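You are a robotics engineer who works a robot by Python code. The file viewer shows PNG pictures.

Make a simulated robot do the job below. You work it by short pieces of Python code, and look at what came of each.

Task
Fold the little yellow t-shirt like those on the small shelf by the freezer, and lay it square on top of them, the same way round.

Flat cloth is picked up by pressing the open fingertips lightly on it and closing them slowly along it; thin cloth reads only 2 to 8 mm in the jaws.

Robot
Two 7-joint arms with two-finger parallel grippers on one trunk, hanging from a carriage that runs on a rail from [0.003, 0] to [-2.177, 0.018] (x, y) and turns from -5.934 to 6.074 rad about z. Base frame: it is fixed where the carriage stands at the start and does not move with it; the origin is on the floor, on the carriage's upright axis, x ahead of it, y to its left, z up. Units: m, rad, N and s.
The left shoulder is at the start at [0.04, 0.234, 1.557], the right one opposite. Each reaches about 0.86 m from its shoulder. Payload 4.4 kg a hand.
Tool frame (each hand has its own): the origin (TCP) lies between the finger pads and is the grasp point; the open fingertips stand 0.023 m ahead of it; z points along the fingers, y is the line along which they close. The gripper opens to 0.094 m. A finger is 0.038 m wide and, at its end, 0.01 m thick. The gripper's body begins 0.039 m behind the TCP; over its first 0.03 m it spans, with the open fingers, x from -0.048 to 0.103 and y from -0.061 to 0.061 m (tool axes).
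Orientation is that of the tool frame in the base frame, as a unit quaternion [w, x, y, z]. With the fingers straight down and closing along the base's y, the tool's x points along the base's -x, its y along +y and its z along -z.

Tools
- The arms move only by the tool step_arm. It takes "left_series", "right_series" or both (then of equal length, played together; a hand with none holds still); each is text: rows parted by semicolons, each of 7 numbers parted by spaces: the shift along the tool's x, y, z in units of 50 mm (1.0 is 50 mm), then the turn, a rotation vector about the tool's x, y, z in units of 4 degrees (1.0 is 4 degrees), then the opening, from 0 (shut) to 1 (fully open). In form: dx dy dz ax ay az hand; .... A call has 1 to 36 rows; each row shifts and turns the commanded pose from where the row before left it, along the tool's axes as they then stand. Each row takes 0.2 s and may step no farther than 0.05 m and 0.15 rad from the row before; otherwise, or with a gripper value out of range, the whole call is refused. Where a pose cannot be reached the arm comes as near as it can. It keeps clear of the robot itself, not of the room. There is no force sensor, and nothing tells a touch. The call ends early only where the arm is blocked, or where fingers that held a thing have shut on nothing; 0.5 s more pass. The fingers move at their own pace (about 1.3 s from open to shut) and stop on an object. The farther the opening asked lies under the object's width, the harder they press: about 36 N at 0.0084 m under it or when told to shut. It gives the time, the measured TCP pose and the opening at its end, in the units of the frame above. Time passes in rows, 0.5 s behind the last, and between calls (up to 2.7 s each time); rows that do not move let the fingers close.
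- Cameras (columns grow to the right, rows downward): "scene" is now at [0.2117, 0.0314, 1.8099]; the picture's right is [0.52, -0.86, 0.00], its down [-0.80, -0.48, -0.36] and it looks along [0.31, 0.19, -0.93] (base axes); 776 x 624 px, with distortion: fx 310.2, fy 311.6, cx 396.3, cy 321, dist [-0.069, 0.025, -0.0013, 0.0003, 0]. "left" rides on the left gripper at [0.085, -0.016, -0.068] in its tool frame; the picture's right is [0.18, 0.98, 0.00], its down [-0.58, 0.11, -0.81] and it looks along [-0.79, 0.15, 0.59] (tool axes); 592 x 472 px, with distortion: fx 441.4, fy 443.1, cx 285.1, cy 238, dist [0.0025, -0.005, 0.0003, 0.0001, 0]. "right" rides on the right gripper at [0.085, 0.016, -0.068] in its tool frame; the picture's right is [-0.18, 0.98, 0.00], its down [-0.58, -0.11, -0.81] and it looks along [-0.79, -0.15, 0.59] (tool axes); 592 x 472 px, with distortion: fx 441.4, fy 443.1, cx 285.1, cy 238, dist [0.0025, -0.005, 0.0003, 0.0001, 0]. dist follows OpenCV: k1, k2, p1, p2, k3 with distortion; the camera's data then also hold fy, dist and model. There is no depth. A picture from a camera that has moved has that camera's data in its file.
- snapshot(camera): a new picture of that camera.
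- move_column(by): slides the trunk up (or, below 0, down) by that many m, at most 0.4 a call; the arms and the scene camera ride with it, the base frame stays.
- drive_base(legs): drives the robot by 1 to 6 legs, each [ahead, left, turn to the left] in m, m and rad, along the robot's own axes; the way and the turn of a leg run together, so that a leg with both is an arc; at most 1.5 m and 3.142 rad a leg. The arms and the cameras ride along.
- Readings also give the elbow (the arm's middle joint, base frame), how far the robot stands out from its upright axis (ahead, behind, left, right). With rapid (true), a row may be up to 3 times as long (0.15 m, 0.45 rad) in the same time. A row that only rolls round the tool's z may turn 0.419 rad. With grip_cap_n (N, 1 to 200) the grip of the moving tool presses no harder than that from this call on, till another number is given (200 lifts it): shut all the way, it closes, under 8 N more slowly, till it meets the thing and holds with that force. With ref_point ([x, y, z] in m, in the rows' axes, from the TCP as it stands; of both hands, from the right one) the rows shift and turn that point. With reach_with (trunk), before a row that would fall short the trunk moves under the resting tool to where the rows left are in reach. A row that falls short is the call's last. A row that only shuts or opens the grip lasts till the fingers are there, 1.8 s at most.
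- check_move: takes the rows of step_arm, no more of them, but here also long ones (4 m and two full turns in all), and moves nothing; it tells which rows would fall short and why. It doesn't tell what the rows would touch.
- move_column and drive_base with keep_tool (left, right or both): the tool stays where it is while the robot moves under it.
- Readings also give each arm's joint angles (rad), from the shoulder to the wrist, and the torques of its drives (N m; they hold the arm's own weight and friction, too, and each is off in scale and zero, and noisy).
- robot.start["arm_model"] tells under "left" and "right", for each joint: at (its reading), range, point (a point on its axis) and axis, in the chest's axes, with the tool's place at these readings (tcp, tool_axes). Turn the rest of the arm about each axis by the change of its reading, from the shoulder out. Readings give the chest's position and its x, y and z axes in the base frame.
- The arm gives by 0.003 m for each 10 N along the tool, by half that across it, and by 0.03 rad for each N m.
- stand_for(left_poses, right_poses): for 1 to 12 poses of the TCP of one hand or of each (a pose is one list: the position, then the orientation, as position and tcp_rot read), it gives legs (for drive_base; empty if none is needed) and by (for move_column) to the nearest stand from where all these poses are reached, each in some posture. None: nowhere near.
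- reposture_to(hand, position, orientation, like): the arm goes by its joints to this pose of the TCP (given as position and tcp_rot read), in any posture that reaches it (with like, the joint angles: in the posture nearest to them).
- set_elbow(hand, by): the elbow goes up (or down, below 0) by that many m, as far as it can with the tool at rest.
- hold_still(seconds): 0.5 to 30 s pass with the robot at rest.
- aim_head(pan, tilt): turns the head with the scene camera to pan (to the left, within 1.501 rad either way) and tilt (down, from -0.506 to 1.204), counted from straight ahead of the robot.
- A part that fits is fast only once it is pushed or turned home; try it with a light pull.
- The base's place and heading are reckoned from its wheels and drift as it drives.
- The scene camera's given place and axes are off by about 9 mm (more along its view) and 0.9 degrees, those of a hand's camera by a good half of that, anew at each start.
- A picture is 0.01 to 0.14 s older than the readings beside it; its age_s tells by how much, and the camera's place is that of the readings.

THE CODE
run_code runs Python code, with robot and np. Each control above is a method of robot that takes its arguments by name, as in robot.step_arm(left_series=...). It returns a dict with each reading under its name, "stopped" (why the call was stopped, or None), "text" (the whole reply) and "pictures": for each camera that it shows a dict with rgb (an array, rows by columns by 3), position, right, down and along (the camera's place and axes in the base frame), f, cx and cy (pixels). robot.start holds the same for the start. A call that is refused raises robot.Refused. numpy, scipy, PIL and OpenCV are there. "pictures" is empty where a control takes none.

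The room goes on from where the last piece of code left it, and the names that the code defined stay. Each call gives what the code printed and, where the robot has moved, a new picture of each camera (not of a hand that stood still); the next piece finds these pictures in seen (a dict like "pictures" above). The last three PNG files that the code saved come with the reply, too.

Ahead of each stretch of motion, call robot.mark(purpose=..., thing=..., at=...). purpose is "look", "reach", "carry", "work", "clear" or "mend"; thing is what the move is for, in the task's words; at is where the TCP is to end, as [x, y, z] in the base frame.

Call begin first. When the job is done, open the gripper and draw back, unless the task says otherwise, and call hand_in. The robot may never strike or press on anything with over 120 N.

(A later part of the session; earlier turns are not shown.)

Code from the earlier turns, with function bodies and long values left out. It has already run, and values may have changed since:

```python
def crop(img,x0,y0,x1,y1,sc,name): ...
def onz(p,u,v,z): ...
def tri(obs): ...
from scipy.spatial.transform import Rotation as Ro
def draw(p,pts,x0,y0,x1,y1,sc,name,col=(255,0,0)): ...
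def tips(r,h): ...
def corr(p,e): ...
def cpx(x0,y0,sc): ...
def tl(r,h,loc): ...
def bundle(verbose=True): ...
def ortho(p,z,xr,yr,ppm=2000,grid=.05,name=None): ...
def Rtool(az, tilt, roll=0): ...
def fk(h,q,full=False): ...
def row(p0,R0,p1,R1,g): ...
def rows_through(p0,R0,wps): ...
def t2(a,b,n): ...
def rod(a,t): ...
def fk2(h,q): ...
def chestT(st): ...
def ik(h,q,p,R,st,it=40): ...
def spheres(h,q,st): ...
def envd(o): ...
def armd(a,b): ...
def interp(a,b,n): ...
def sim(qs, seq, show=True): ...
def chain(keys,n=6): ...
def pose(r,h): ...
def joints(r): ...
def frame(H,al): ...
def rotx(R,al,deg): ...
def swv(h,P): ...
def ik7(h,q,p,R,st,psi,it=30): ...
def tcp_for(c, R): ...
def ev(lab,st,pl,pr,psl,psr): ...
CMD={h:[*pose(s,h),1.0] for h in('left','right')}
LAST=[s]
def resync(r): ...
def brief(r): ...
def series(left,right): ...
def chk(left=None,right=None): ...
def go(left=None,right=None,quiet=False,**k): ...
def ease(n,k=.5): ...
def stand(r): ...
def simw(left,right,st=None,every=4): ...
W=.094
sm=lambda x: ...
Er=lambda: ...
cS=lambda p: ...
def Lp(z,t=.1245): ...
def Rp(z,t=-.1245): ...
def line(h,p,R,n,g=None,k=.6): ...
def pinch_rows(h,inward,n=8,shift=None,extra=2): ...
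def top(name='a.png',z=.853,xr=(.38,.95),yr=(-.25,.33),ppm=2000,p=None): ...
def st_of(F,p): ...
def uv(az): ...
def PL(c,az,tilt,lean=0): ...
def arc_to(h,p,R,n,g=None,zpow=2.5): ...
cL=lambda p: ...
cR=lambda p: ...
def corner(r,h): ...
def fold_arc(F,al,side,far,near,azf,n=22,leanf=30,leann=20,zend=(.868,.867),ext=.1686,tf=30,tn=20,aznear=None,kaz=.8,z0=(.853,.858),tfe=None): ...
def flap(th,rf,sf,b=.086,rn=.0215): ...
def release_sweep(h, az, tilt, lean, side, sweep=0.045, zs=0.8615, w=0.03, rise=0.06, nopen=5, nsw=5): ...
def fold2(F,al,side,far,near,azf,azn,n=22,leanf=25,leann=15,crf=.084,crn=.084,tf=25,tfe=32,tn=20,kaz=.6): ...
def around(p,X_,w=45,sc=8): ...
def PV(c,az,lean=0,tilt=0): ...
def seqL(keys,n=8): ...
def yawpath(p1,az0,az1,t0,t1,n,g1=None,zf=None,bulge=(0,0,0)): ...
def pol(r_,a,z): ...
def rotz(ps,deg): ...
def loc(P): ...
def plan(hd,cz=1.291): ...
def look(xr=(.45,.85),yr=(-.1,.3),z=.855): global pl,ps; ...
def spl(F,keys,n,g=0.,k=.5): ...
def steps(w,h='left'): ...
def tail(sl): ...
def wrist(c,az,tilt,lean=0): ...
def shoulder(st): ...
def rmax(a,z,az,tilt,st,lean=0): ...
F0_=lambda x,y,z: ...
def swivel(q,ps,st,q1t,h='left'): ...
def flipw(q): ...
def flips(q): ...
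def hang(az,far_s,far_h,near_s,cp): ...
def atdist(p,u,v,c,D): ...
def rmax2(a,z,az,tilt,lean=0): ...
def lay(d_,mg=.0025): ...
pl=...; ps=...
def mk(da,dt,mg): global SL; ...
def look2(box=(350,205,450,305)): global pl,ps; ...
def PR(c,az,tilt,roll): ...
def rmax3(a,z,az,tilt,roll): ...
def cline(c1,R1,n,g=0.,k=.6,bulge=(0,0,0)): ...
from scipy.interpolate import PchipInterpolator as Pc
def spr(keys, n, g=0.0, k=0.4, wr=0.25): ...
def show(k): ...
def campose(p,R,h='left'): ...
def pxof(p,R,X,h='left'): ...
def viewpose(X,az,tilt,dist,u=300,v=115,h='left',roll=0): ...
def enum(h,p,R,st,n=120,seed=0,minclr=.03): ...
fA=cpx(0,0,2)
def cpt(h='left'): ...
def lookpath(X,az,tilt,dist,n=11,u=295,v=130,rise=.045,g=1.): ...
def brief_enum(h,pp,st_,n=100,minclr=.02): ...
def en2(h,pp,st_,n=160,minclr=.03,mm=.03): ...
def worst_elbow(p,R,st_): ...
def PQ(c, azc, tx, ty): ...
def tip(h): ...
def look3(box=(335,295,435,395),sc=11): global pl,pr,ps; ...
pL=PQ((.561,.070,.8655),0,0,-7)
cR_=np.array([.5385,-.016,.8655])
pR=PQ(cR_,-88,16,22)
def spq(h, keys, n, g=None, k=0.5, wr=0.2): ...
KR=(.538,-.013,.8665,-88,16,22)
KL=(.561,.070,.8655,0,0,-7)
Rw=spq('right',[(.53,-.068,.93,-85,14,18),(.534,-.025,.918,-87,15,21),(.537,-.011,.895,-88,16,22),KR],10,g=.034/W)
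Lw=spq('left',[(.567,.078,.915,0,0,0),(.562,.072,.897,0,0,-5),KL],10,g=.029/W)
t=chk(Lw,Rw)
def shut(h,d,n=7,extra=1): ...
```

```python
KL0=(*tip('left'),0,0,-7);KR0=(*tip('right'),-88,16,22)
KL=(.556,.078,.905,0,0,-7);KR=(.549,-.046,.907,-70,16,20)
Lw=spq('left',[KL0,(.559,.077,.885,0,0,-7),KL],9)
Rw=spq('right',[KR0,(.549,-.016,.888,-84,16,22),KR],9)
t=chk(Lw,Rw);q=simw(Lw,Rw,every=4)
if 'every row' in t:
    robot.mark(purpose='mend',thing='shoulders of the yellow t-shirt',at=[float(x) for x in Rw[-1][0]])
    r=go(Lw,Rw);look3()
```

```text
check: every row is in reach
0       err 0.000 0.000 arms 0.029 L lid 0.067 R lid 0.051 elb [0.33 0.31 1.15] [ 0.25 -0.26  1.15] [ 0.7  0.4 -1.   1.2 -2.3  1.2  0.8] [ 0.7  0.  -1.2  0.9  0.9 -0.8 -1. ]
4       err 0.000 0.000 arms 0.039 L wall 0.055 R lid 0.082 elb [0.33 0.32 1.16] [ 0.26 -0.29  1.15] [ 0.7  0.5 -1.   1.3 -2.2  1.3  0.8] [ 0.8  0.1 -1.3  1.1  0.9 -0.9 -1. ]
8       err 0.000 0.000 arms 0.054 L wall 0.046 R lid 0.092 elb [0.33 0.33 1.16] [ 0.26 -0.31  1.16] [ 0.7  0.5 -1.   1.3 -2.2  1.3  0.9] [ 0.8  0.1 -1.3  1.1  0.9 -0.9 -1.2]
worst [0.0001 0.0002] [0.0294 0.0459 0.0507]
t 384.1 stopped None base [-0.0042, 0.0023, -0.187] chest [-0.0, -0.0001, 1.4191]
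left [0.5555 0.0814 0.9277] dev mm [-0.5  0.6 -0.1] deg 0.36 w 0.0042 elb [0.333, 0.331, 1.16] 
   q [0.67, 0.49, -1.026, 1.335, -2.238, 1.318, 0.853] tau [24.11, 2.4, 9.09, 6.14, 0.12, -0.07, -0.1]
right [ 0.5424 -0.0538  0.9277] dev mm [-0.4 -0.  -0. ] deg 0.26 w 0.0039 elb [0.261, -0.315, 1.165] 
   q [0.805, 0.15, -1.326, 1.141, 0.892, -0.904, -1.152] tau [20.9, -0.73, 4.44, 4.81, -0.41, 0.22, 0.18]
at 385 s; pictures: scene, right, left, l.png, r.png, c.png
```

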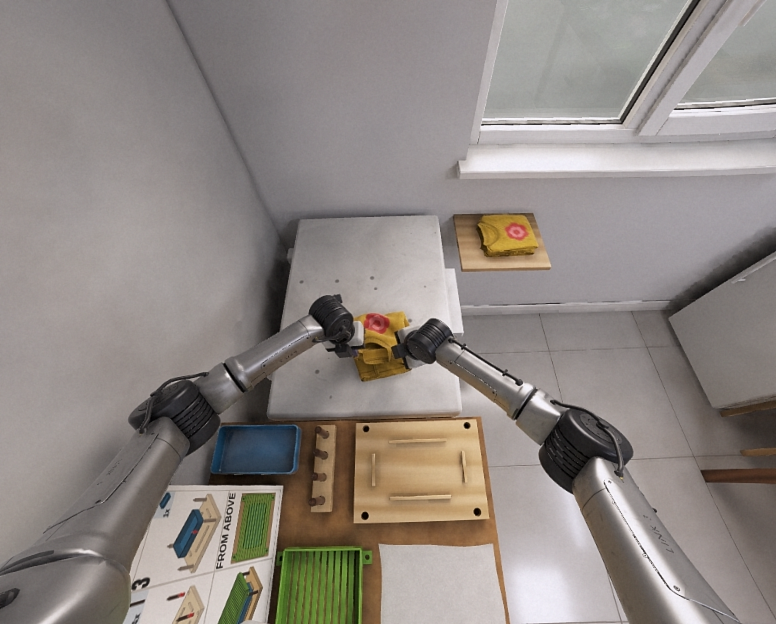

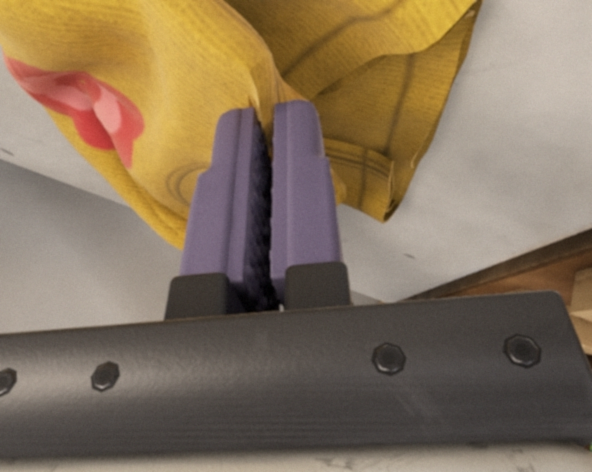

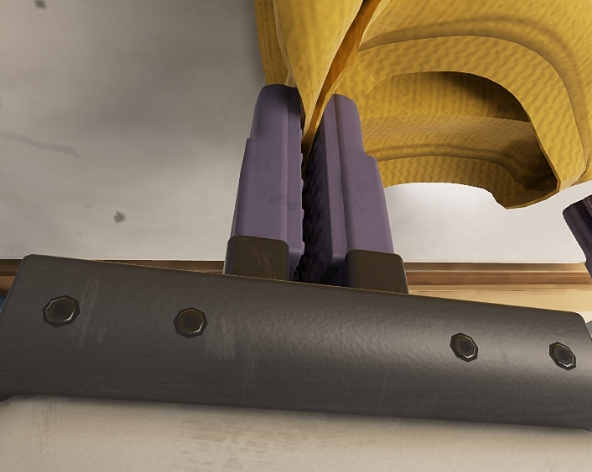

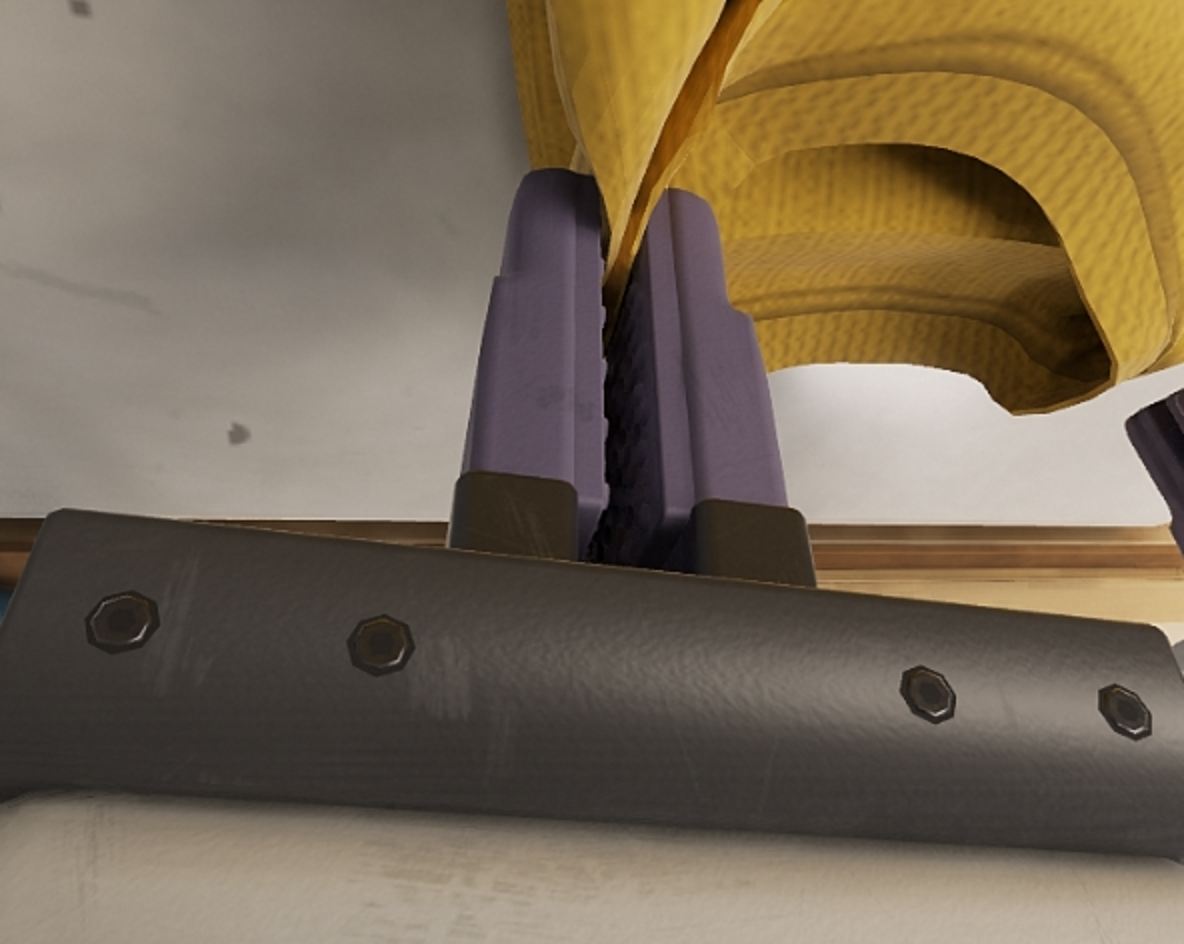

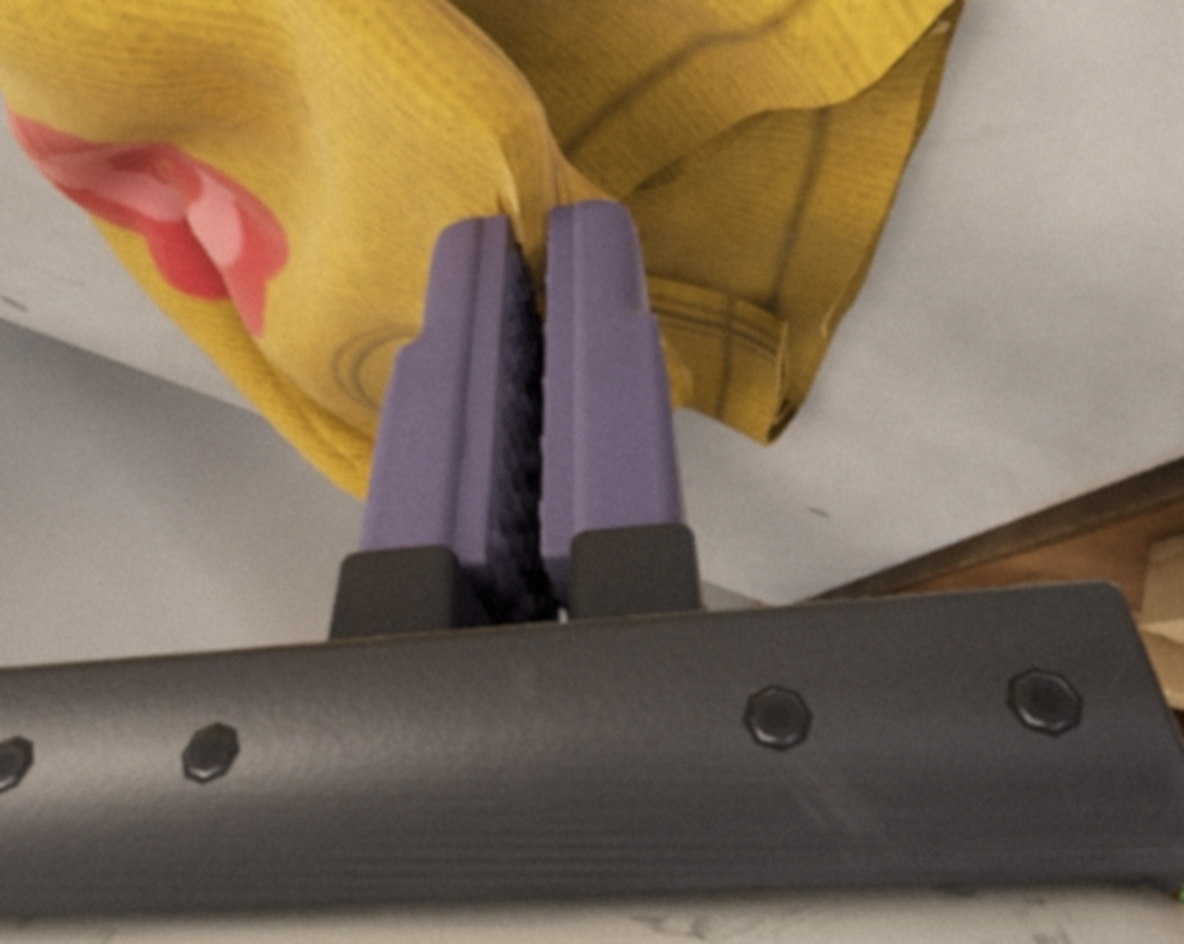

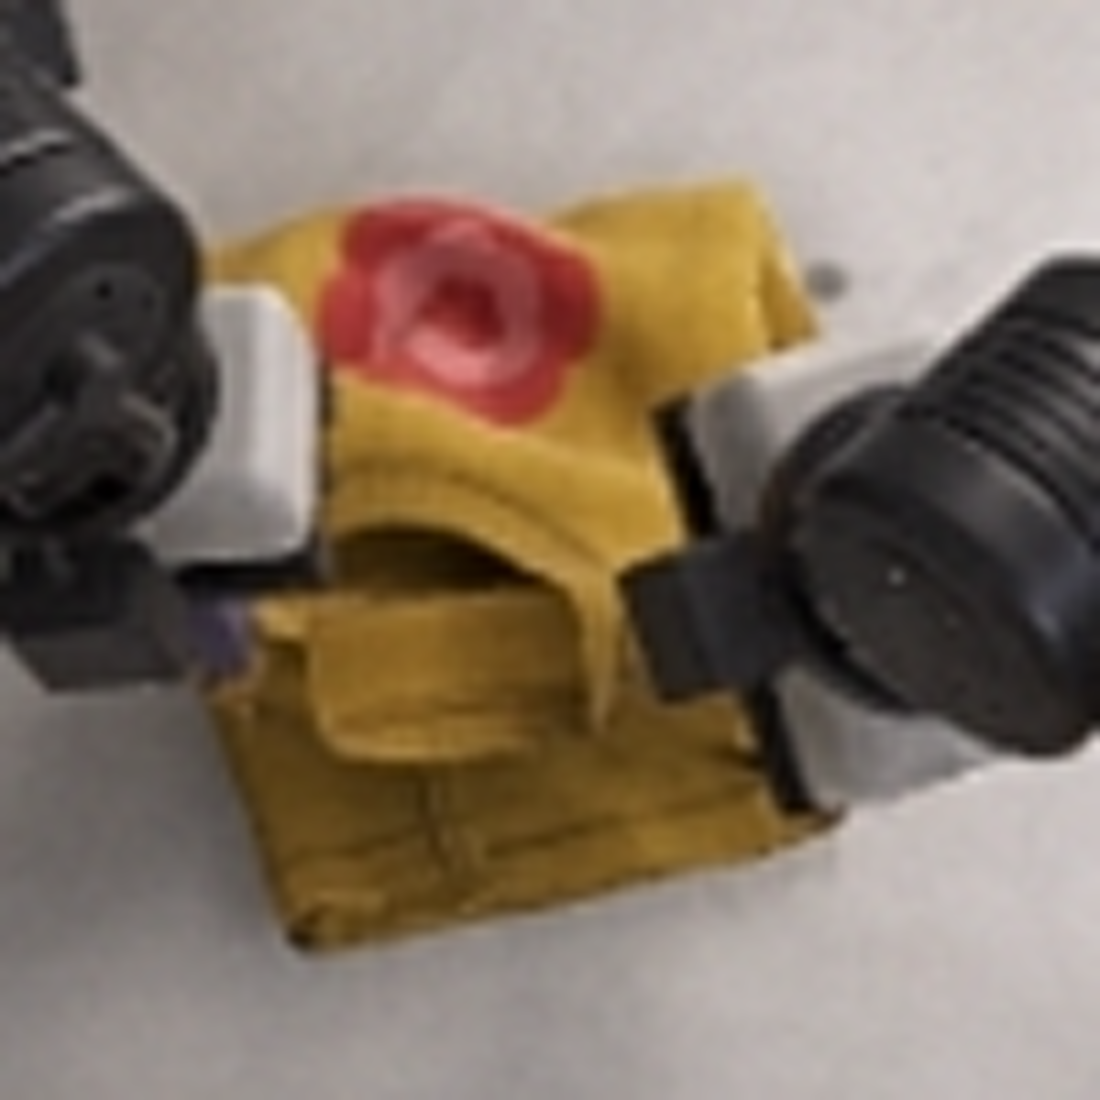

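```python
KL1=(.675,.092,1.025,5,0,-7);KR1=(.692,-.043,1.027,-68,32,18)
Lw=spq('left',[KL,(.585,.08,.965,2,0,-7),(.63,.086,1.008,4,0,-7),KL1],13)
Rw=spq('right',[KR,(.588,-.053,.967,-68,21,20),(.64,-.049,1.01,-68,27,19),KR1],13)
print([worst_elbow(*w_[:2],stand(LAST[0])) for w_ in Lw])
print([round(float(np.linalg.norm(a[0]+a[1][:,2]*.023-b[0]-b[1][:,2]*.023)),3) for a,b in zip(Lw,Rw)])
t=chk(Lw,Rw);q=simw(Lw,Rw,every=3)
```

```text
[np.float64(0.36), np.float64(0.362), np.float64(0.364), np.float64(0.365), np.float64(0.365), np.float64(0.364), np.float64(0.361), np.float64(0.357), np.float64(0.352), np.float64(0.346), np.float64(0.338), np.float64(0.331), np.float64(0.325)]
[0.126, 0.128, 0.13, 0.131, 0.133, 0.134, 0.134, 0.135, 0.135, 0.136, 0.136, 0.136, 0.136]
check: every row is in reach
0       err 0.000 0.000 arms 0.055 L wall 0.044 R lid 0.100 elb [0.34 0.33 1.16] [ 0.26 -0.32  1.17] [ 0.7  0.5 -1.   1.3 -2.2  1.3  0.9] [ 0.8  0.2 -1.3  1.2  0.9 -0.9 -1.2]
3       err 0.000 0.000 arms 0.060 L wall 0.042 R lid 0.133 elb [0.35 0.33 1.18] [ 0.27 -0.33  1.18] [ 0.7  0.5 -1.   1.4 -2.2  1.4  0.9] [ 0.9  0.2 -1.3  1.2  0.9 -0.9 -1.2]
6       err 0.000 0.000 arms 0.063 L wall 0.048 R lid 0.169 elb [0.37 0.33 1.2 ] [ 0.29 -0.32  1.2 ] [ 0.8  0.5 -1.   1.3 -2.2  1.5  0.9] [ 0.9  0.1 -1.3  1.2  0.9 -0.9 -1.2]
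9       err 0.000 0.000 arms 0.062 L wall 0.064 R lid 0.190 elb [0.39 0.31 1.22] [ 0.31 -0.3   1.22] [ 0.9  0.5 -1.   1.2 -2.1  1.5  0.8] [ 1.   0.1 -1.3  1.   0.9 -0.9 -1.2]
12      err 0.000 0.000 arms 0.061 L wall 0.084 R lid 0.196 elb [0.4  0.29 1.23] [ 0.32 -0.27  1.24] [ 1.   0.4 -0.9  1.  -2.1  1.5  0.7] [ 1.  -0.  -1.3  0.9  0.9 -0.8 -1.3]
worst [0.0002 0.0002] [0.0552 0.0419 0.0996]
at 385 s; pictures: scene
```

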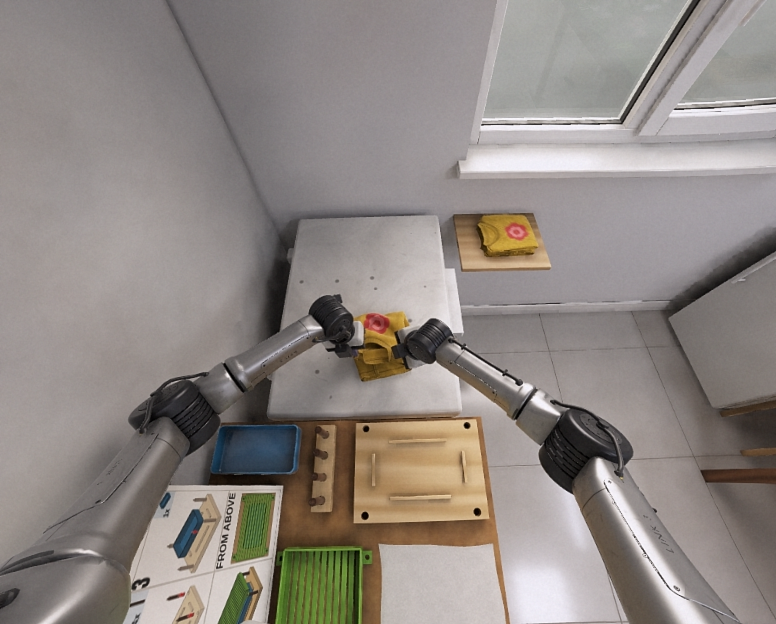

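```python
KL1=(.675,.088,1.025,5,0,-7);KR1=(.692,-.040,1.027,-68,32,18)
Lw=spq('left',[KL,(.585,.078,.965,2,0,-7),(.63,.083,1.008,4,0,-7),KL1],13)
Rw=spq('right',[KR,(.588,-.05,.967,-68,21,20),(.64,-.046,1.01,-68,27,19),KR1],13)
t=chk(Lw,Rw)
if 'every row' in t:
    r=go(Lw,Rw);look3((330,270,440,395),10)
```

```text
check: every row is in reach
t 387.5 stopped None base [-0.0042, 0.0023, -0.187] chest [0.0001, 0.0, 1.4191]
left [0.6752 0.0907 1.0471] dev mm [ 0.2 -0.1 -0.7] deg 0.34 w 0.0042 elb [0.402, 0.288, 1.232] 
   q [0.965, 0.405, -0.96, 1.038, -2.108, 1.482, 0.731] tau [31.59, 1.62, 8.3, 6.79, -0.01, -0.16, 0.05]
right [ 0.6802 -0.0457  1.0462] dev mm [0.2 1.  0.8] deg 0.26 w 0.0036 elb [0.322, -0.263, 1.235] 
   q [1.03, -0.019, -1.248, 0.852, 0.86, -0.81, -1.278] tau [24.8, -1.24, 4.04, 4.62, -0.68, 0.44, 0.21]
at 389 s; pictures: scene, right, left, l.png, r.png, c.png
```

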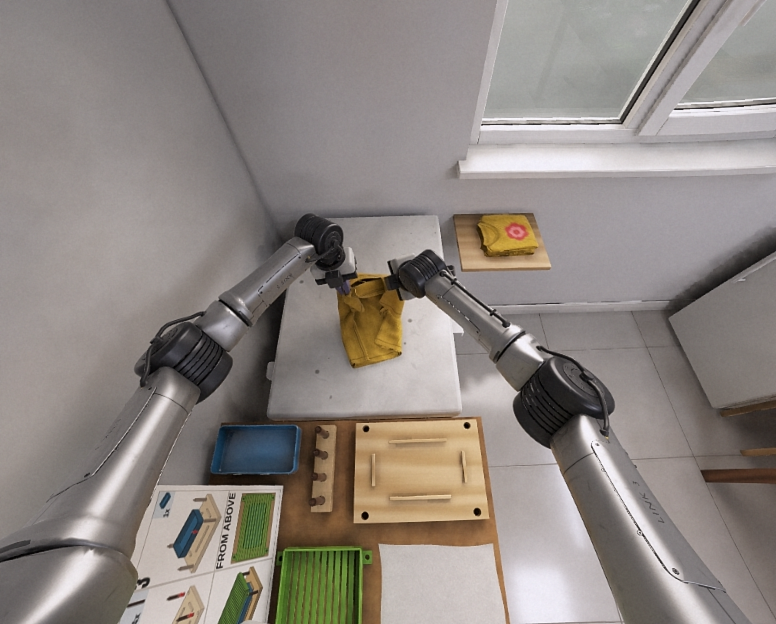

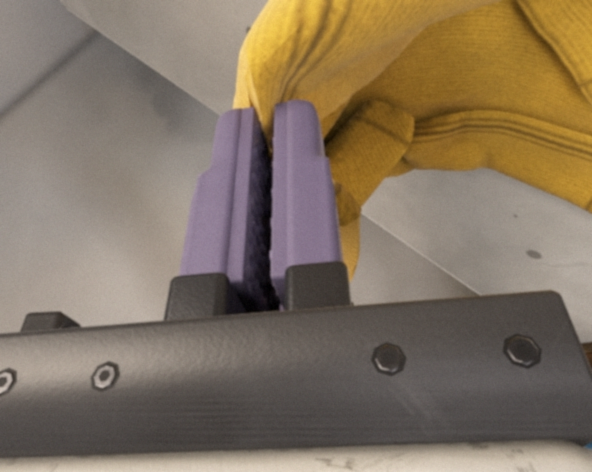

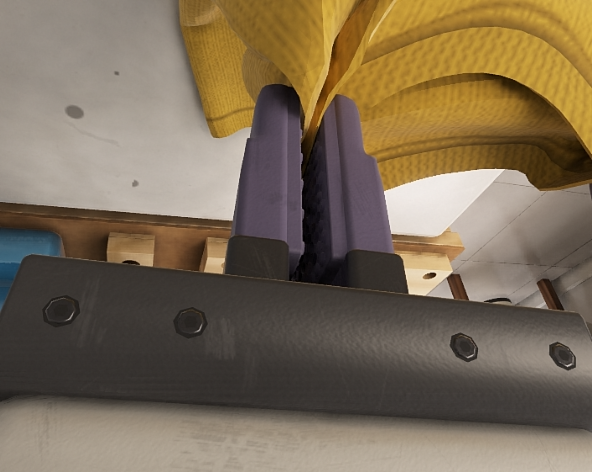

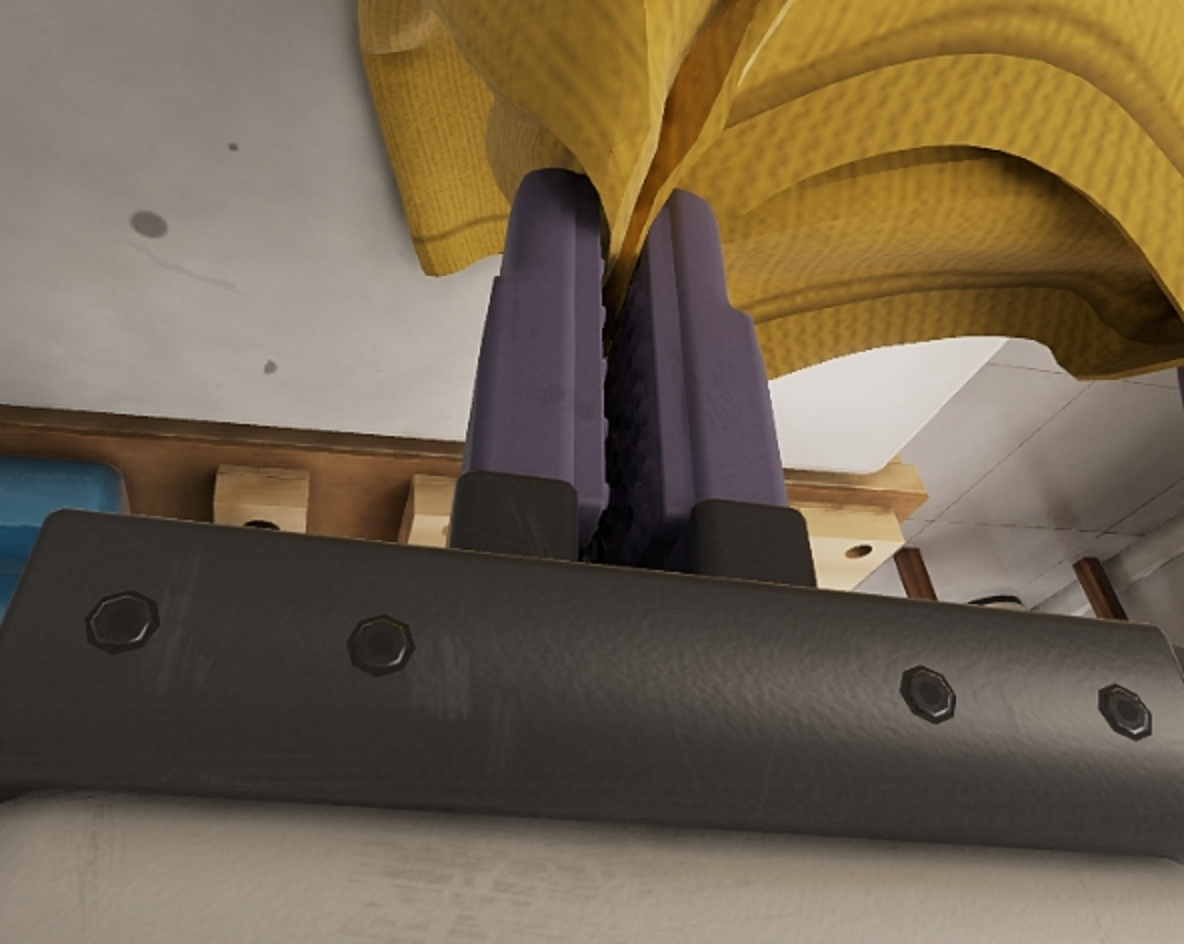

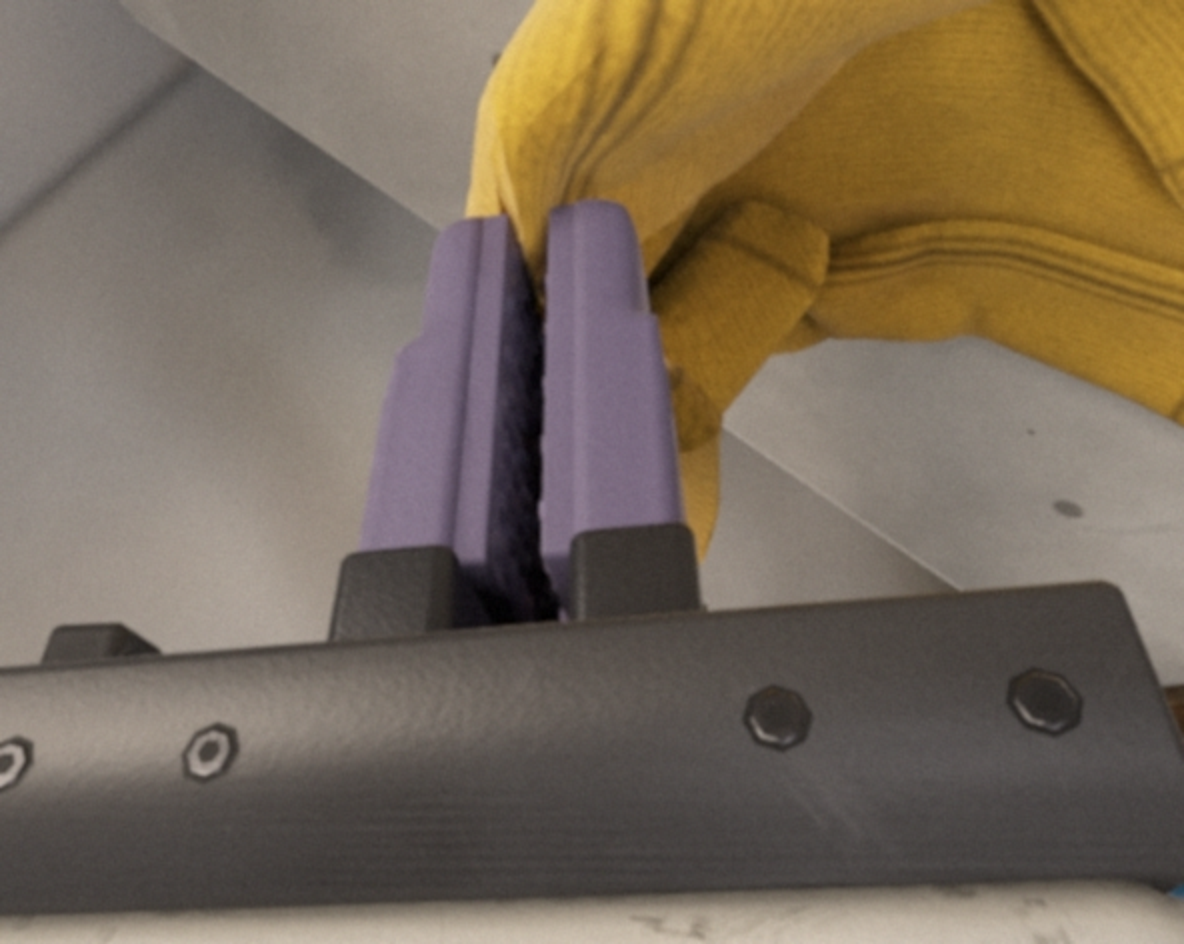

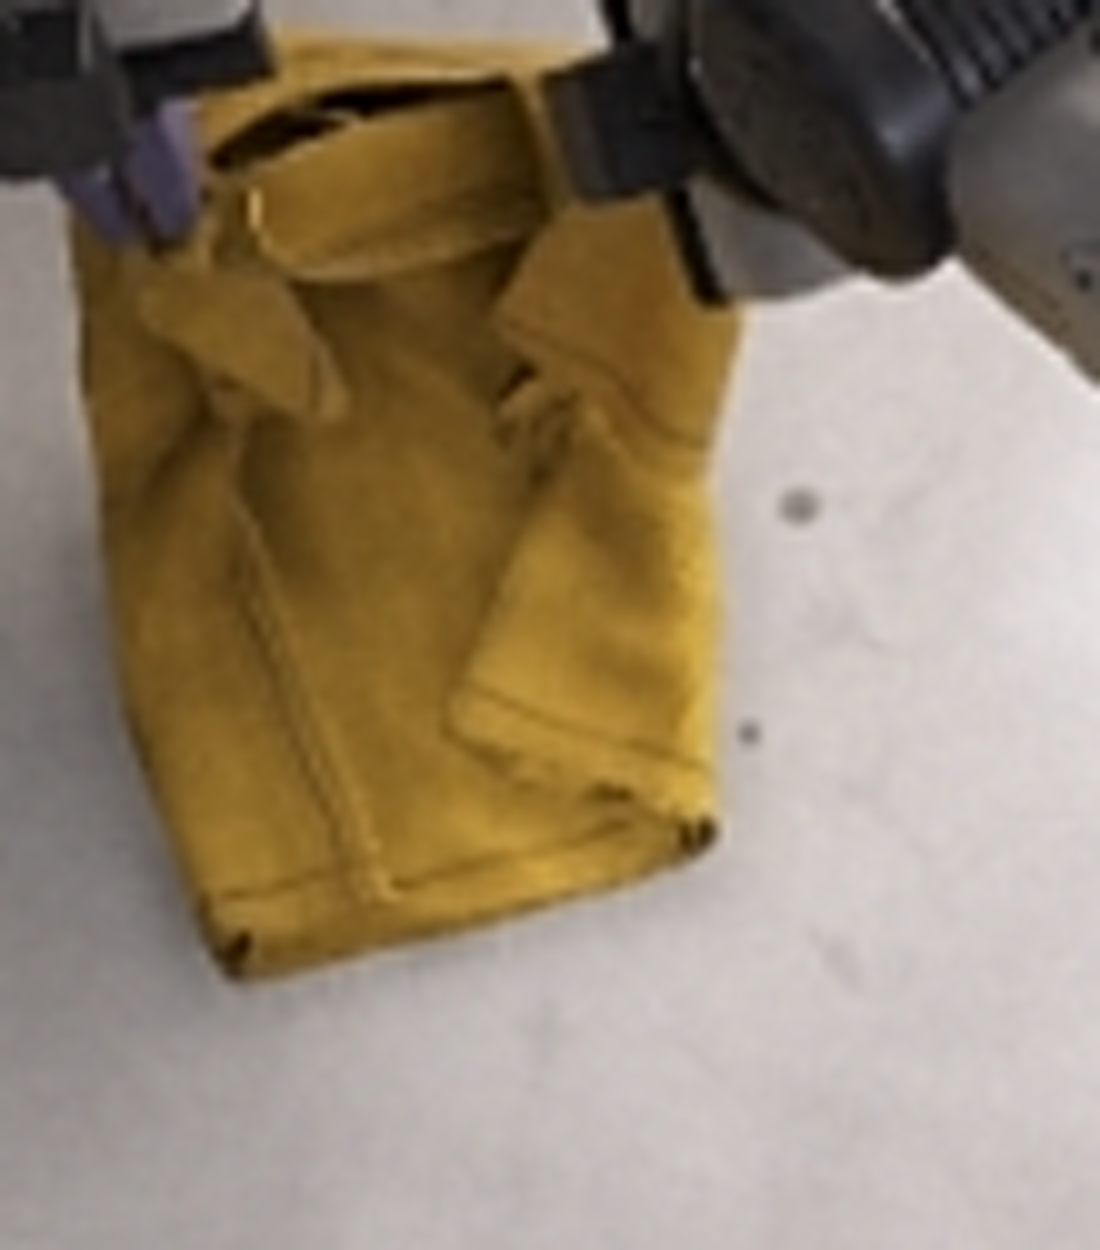

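```python
Sg=cS(ps);fS=cpx(330,270,10);LJ=cL(pl);RJ=cR(pr)
for nm,u in(('hemL',(235,980)),('hemR',(718,835)),('Lside',(130,720)),('Lside2',(105,500)),('Rside',(718,650)),('Rside2',(712,480)),('flapR',(447,725)),('flapL',(395,905))):
    print(nm,onz(Sg,*fS(*u),.856).round(4))
print('hemL',tri([(Sg,*fS(235,980)),(LJ,*fA(432,275))]))
ortho(Sg,.856,(.48,.80),(-.13,.19),3200,grid=.02,name='o.png')
# where is the lid spot in scene / left camera (registration)
print(onz(LJ,*fA(149,224),.849),onz(RJ,*fA(1068,508),.849))
crop(ps['rgb'],295,345,365,415,12,'a.png')
```

```text
hemL [0.5238 0.0831 0.856 ]
hemR [ 0.5609 -0.0521  0.856 ]
Lside [0.6035 0.1153 0.856 ]
Lside2 [0.6755 0.1258 0.856 ]
Rside [ 0.6181 -0.0548  0.856 ]
Rside2 [ 0.6739 -0.0556  0.856 ]
flapR [0.598  0.0239 0.856 ]
flapL [0.5439 0.0388 0.856 ]
hemL (array([0.5231, 0.0834, 0.8577]), [0.0005859863942547713, 0.0005859863942547513])
[0.5216 0.1855 0.849 ] [0.5188 0.1898 0.849 ]
at 389 s; pictures: o.png, a.png
```

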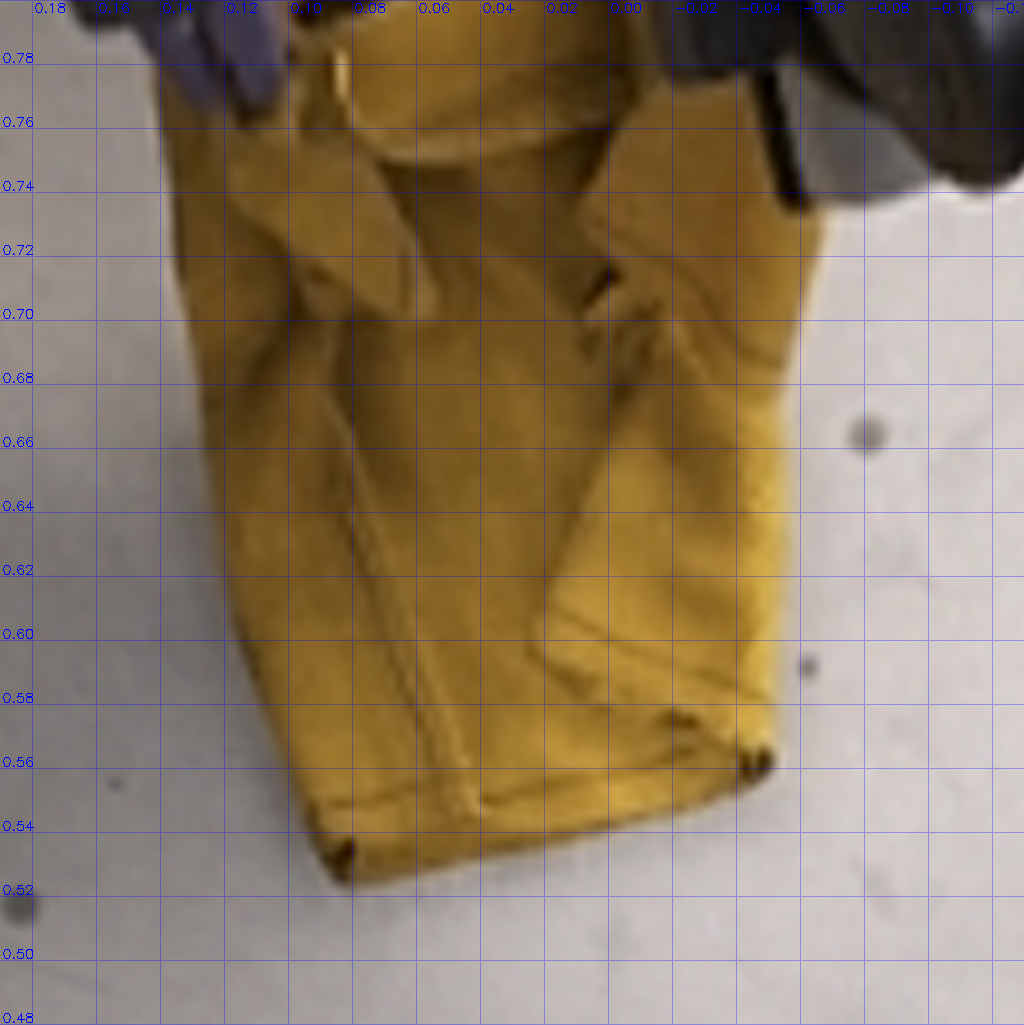

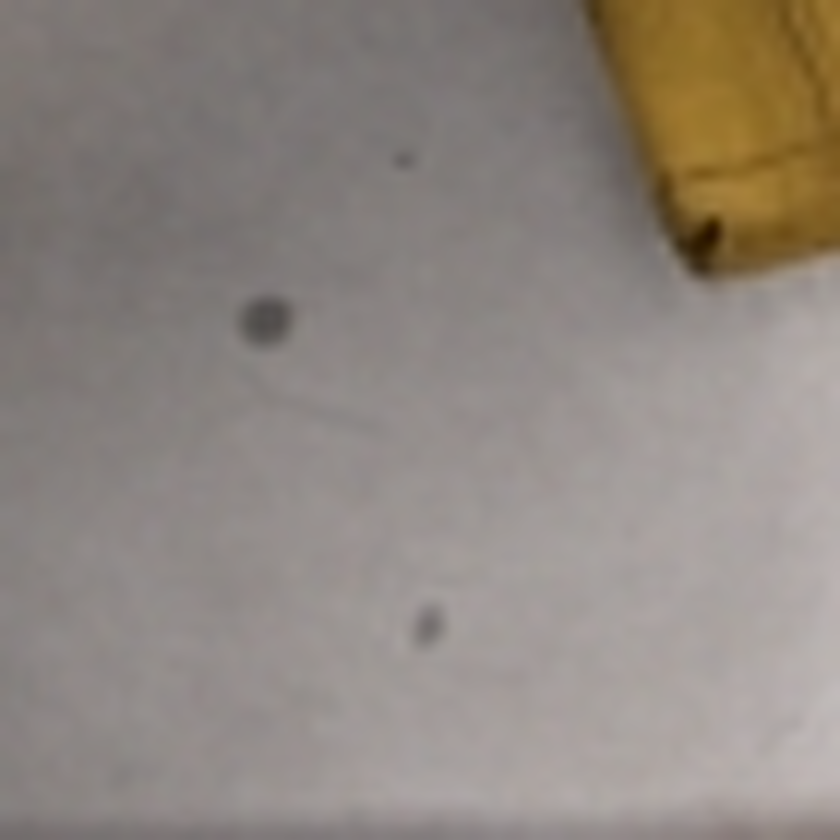

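```python
KL2=(.556,.064,.893,13,0,-7);KR2=(.582,-.061,.898,-60,16,18)
Lw=spq('left',[KL1,(.622,.078,1.005,8,0,-7),(.577,.069,.955,11,0,-7),KL2],14)
Rw=spq('right',[KR1,(.642,-.049,1.008,-65,26,18),(.601,-.057,.959,-62,20,18),KR2],14)
print([round(float(np.linalg.norm(a[0]+a[1][:,2]*.023-b[0]-b[1][:,2]*.023)),3) for a,b in zip(Lw,Rw)])
t=chk(Lw,Rw);q=simw(Lw,Rw,every=4)
if 'every row' in t:
    robot.mark(purpose='work',thing='little yellow t-shirt (fold the top half onto the hem)',at=[float(x) for x in Lw[-1][0]])
    r=go(Lw,Rw);look3((325,285,430,390),10)
```

```text
[0.129, 0.129, 0.129, 0.129, 0.129, 0.129, 0.128, 0.128, 0.128, 0.128, 0.128, 0.128, 0.128, 0.128]
check: every row is in reach
0       err 0.000 0.000 arms 0.054 L wall 0.080 R lid 0.195 elb [0.4  0.29 1.23] [ 0.32 -0.27  1.23] [ 0.9  0.4 -1.   1.1 -2.1  1.5  0.8] [ 1.   0.  -1.3  0.9  0.9 -0.8 -1.3]
4       err 0.000 0.000 arms 0.052 L wall 0.057 R lid 0.182 elb [0.38 0.32 1.2 ] [ 0.3  -0.3   1.22] [ 0.8  0.5 -1.   1.3 -2.1  1.5  0.9] [ 1.   0.1 -1.3  1.1  0.9 -0.9 -1.2]
8       err 0.000 0.000 arms 0.051 L wall 0.051 R lid 0.136 elb [0.35 0.32 1.17] [ 0.29 -0.31  1.19] [ 0.7  0.5 -1.   1.4 -2.2  1.4  1.1] [ 0.9  0.1 -1.3  1.1  0.9 -0.9 -1.3]
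12      err 0.000 0.000 arms 0.050 L wall 0.060 R lid 0.091 elb [0.33 0.32 1.16] [ 0.28 -0.3   1.18] [ 0.7  0.4 -1.   1.3 -2.3  1.3  1.1] [ 0.9  0.1 -1.3  1.   1.  -0.9 -1.4]
13      err 0.000 0.000 arms 0.050 L wall 0.062 R lid 0.083 elb [0.33 0.31 1.15] [ 0.28 -0.29  1.18] [ 0.7  0.4 -1.   1.3 -2.3  1.3  1.1] [ 0.9  0.1 -1.3  0.9  1.  -0.9 -1.4]
worst [0.0002 0.0002] [0.0501 0.0501 0.0833]
t 392.0 stopped None base [-0.0042, 0.0023, -0.187] chest [-0.0001, -0.0002, 1.42]
left [0.5555 0.067  0.9152] dev mm [-0.5  0.2 -0.6] deg 0.12 w 0.0042 elb [0.33, 0.312, 1.152] 
   q [0.653, 0.433, -1.0, 1.276, -2.281, 1.314, 1.059] tau [25.28, 2.24, 8.55, 7.38, 0.01, 0.03, 0.0]
right [ 0.5748 -0.0677  0.9184] dev mm [-1.   0.3 -0.6] deg 0.21 w 0.0036 elb [0.277, -0.291, 1.177] 
   q [0.846, 0.08, -1.319, 0.937, 0.97, -0.871, -1.457] tau [22.31, -1.74, 3.86, 4.42, -0.36, 0.18, 0.21]
at 393 s; pictures: scene, right, left, l.png, r.png, c.png
```

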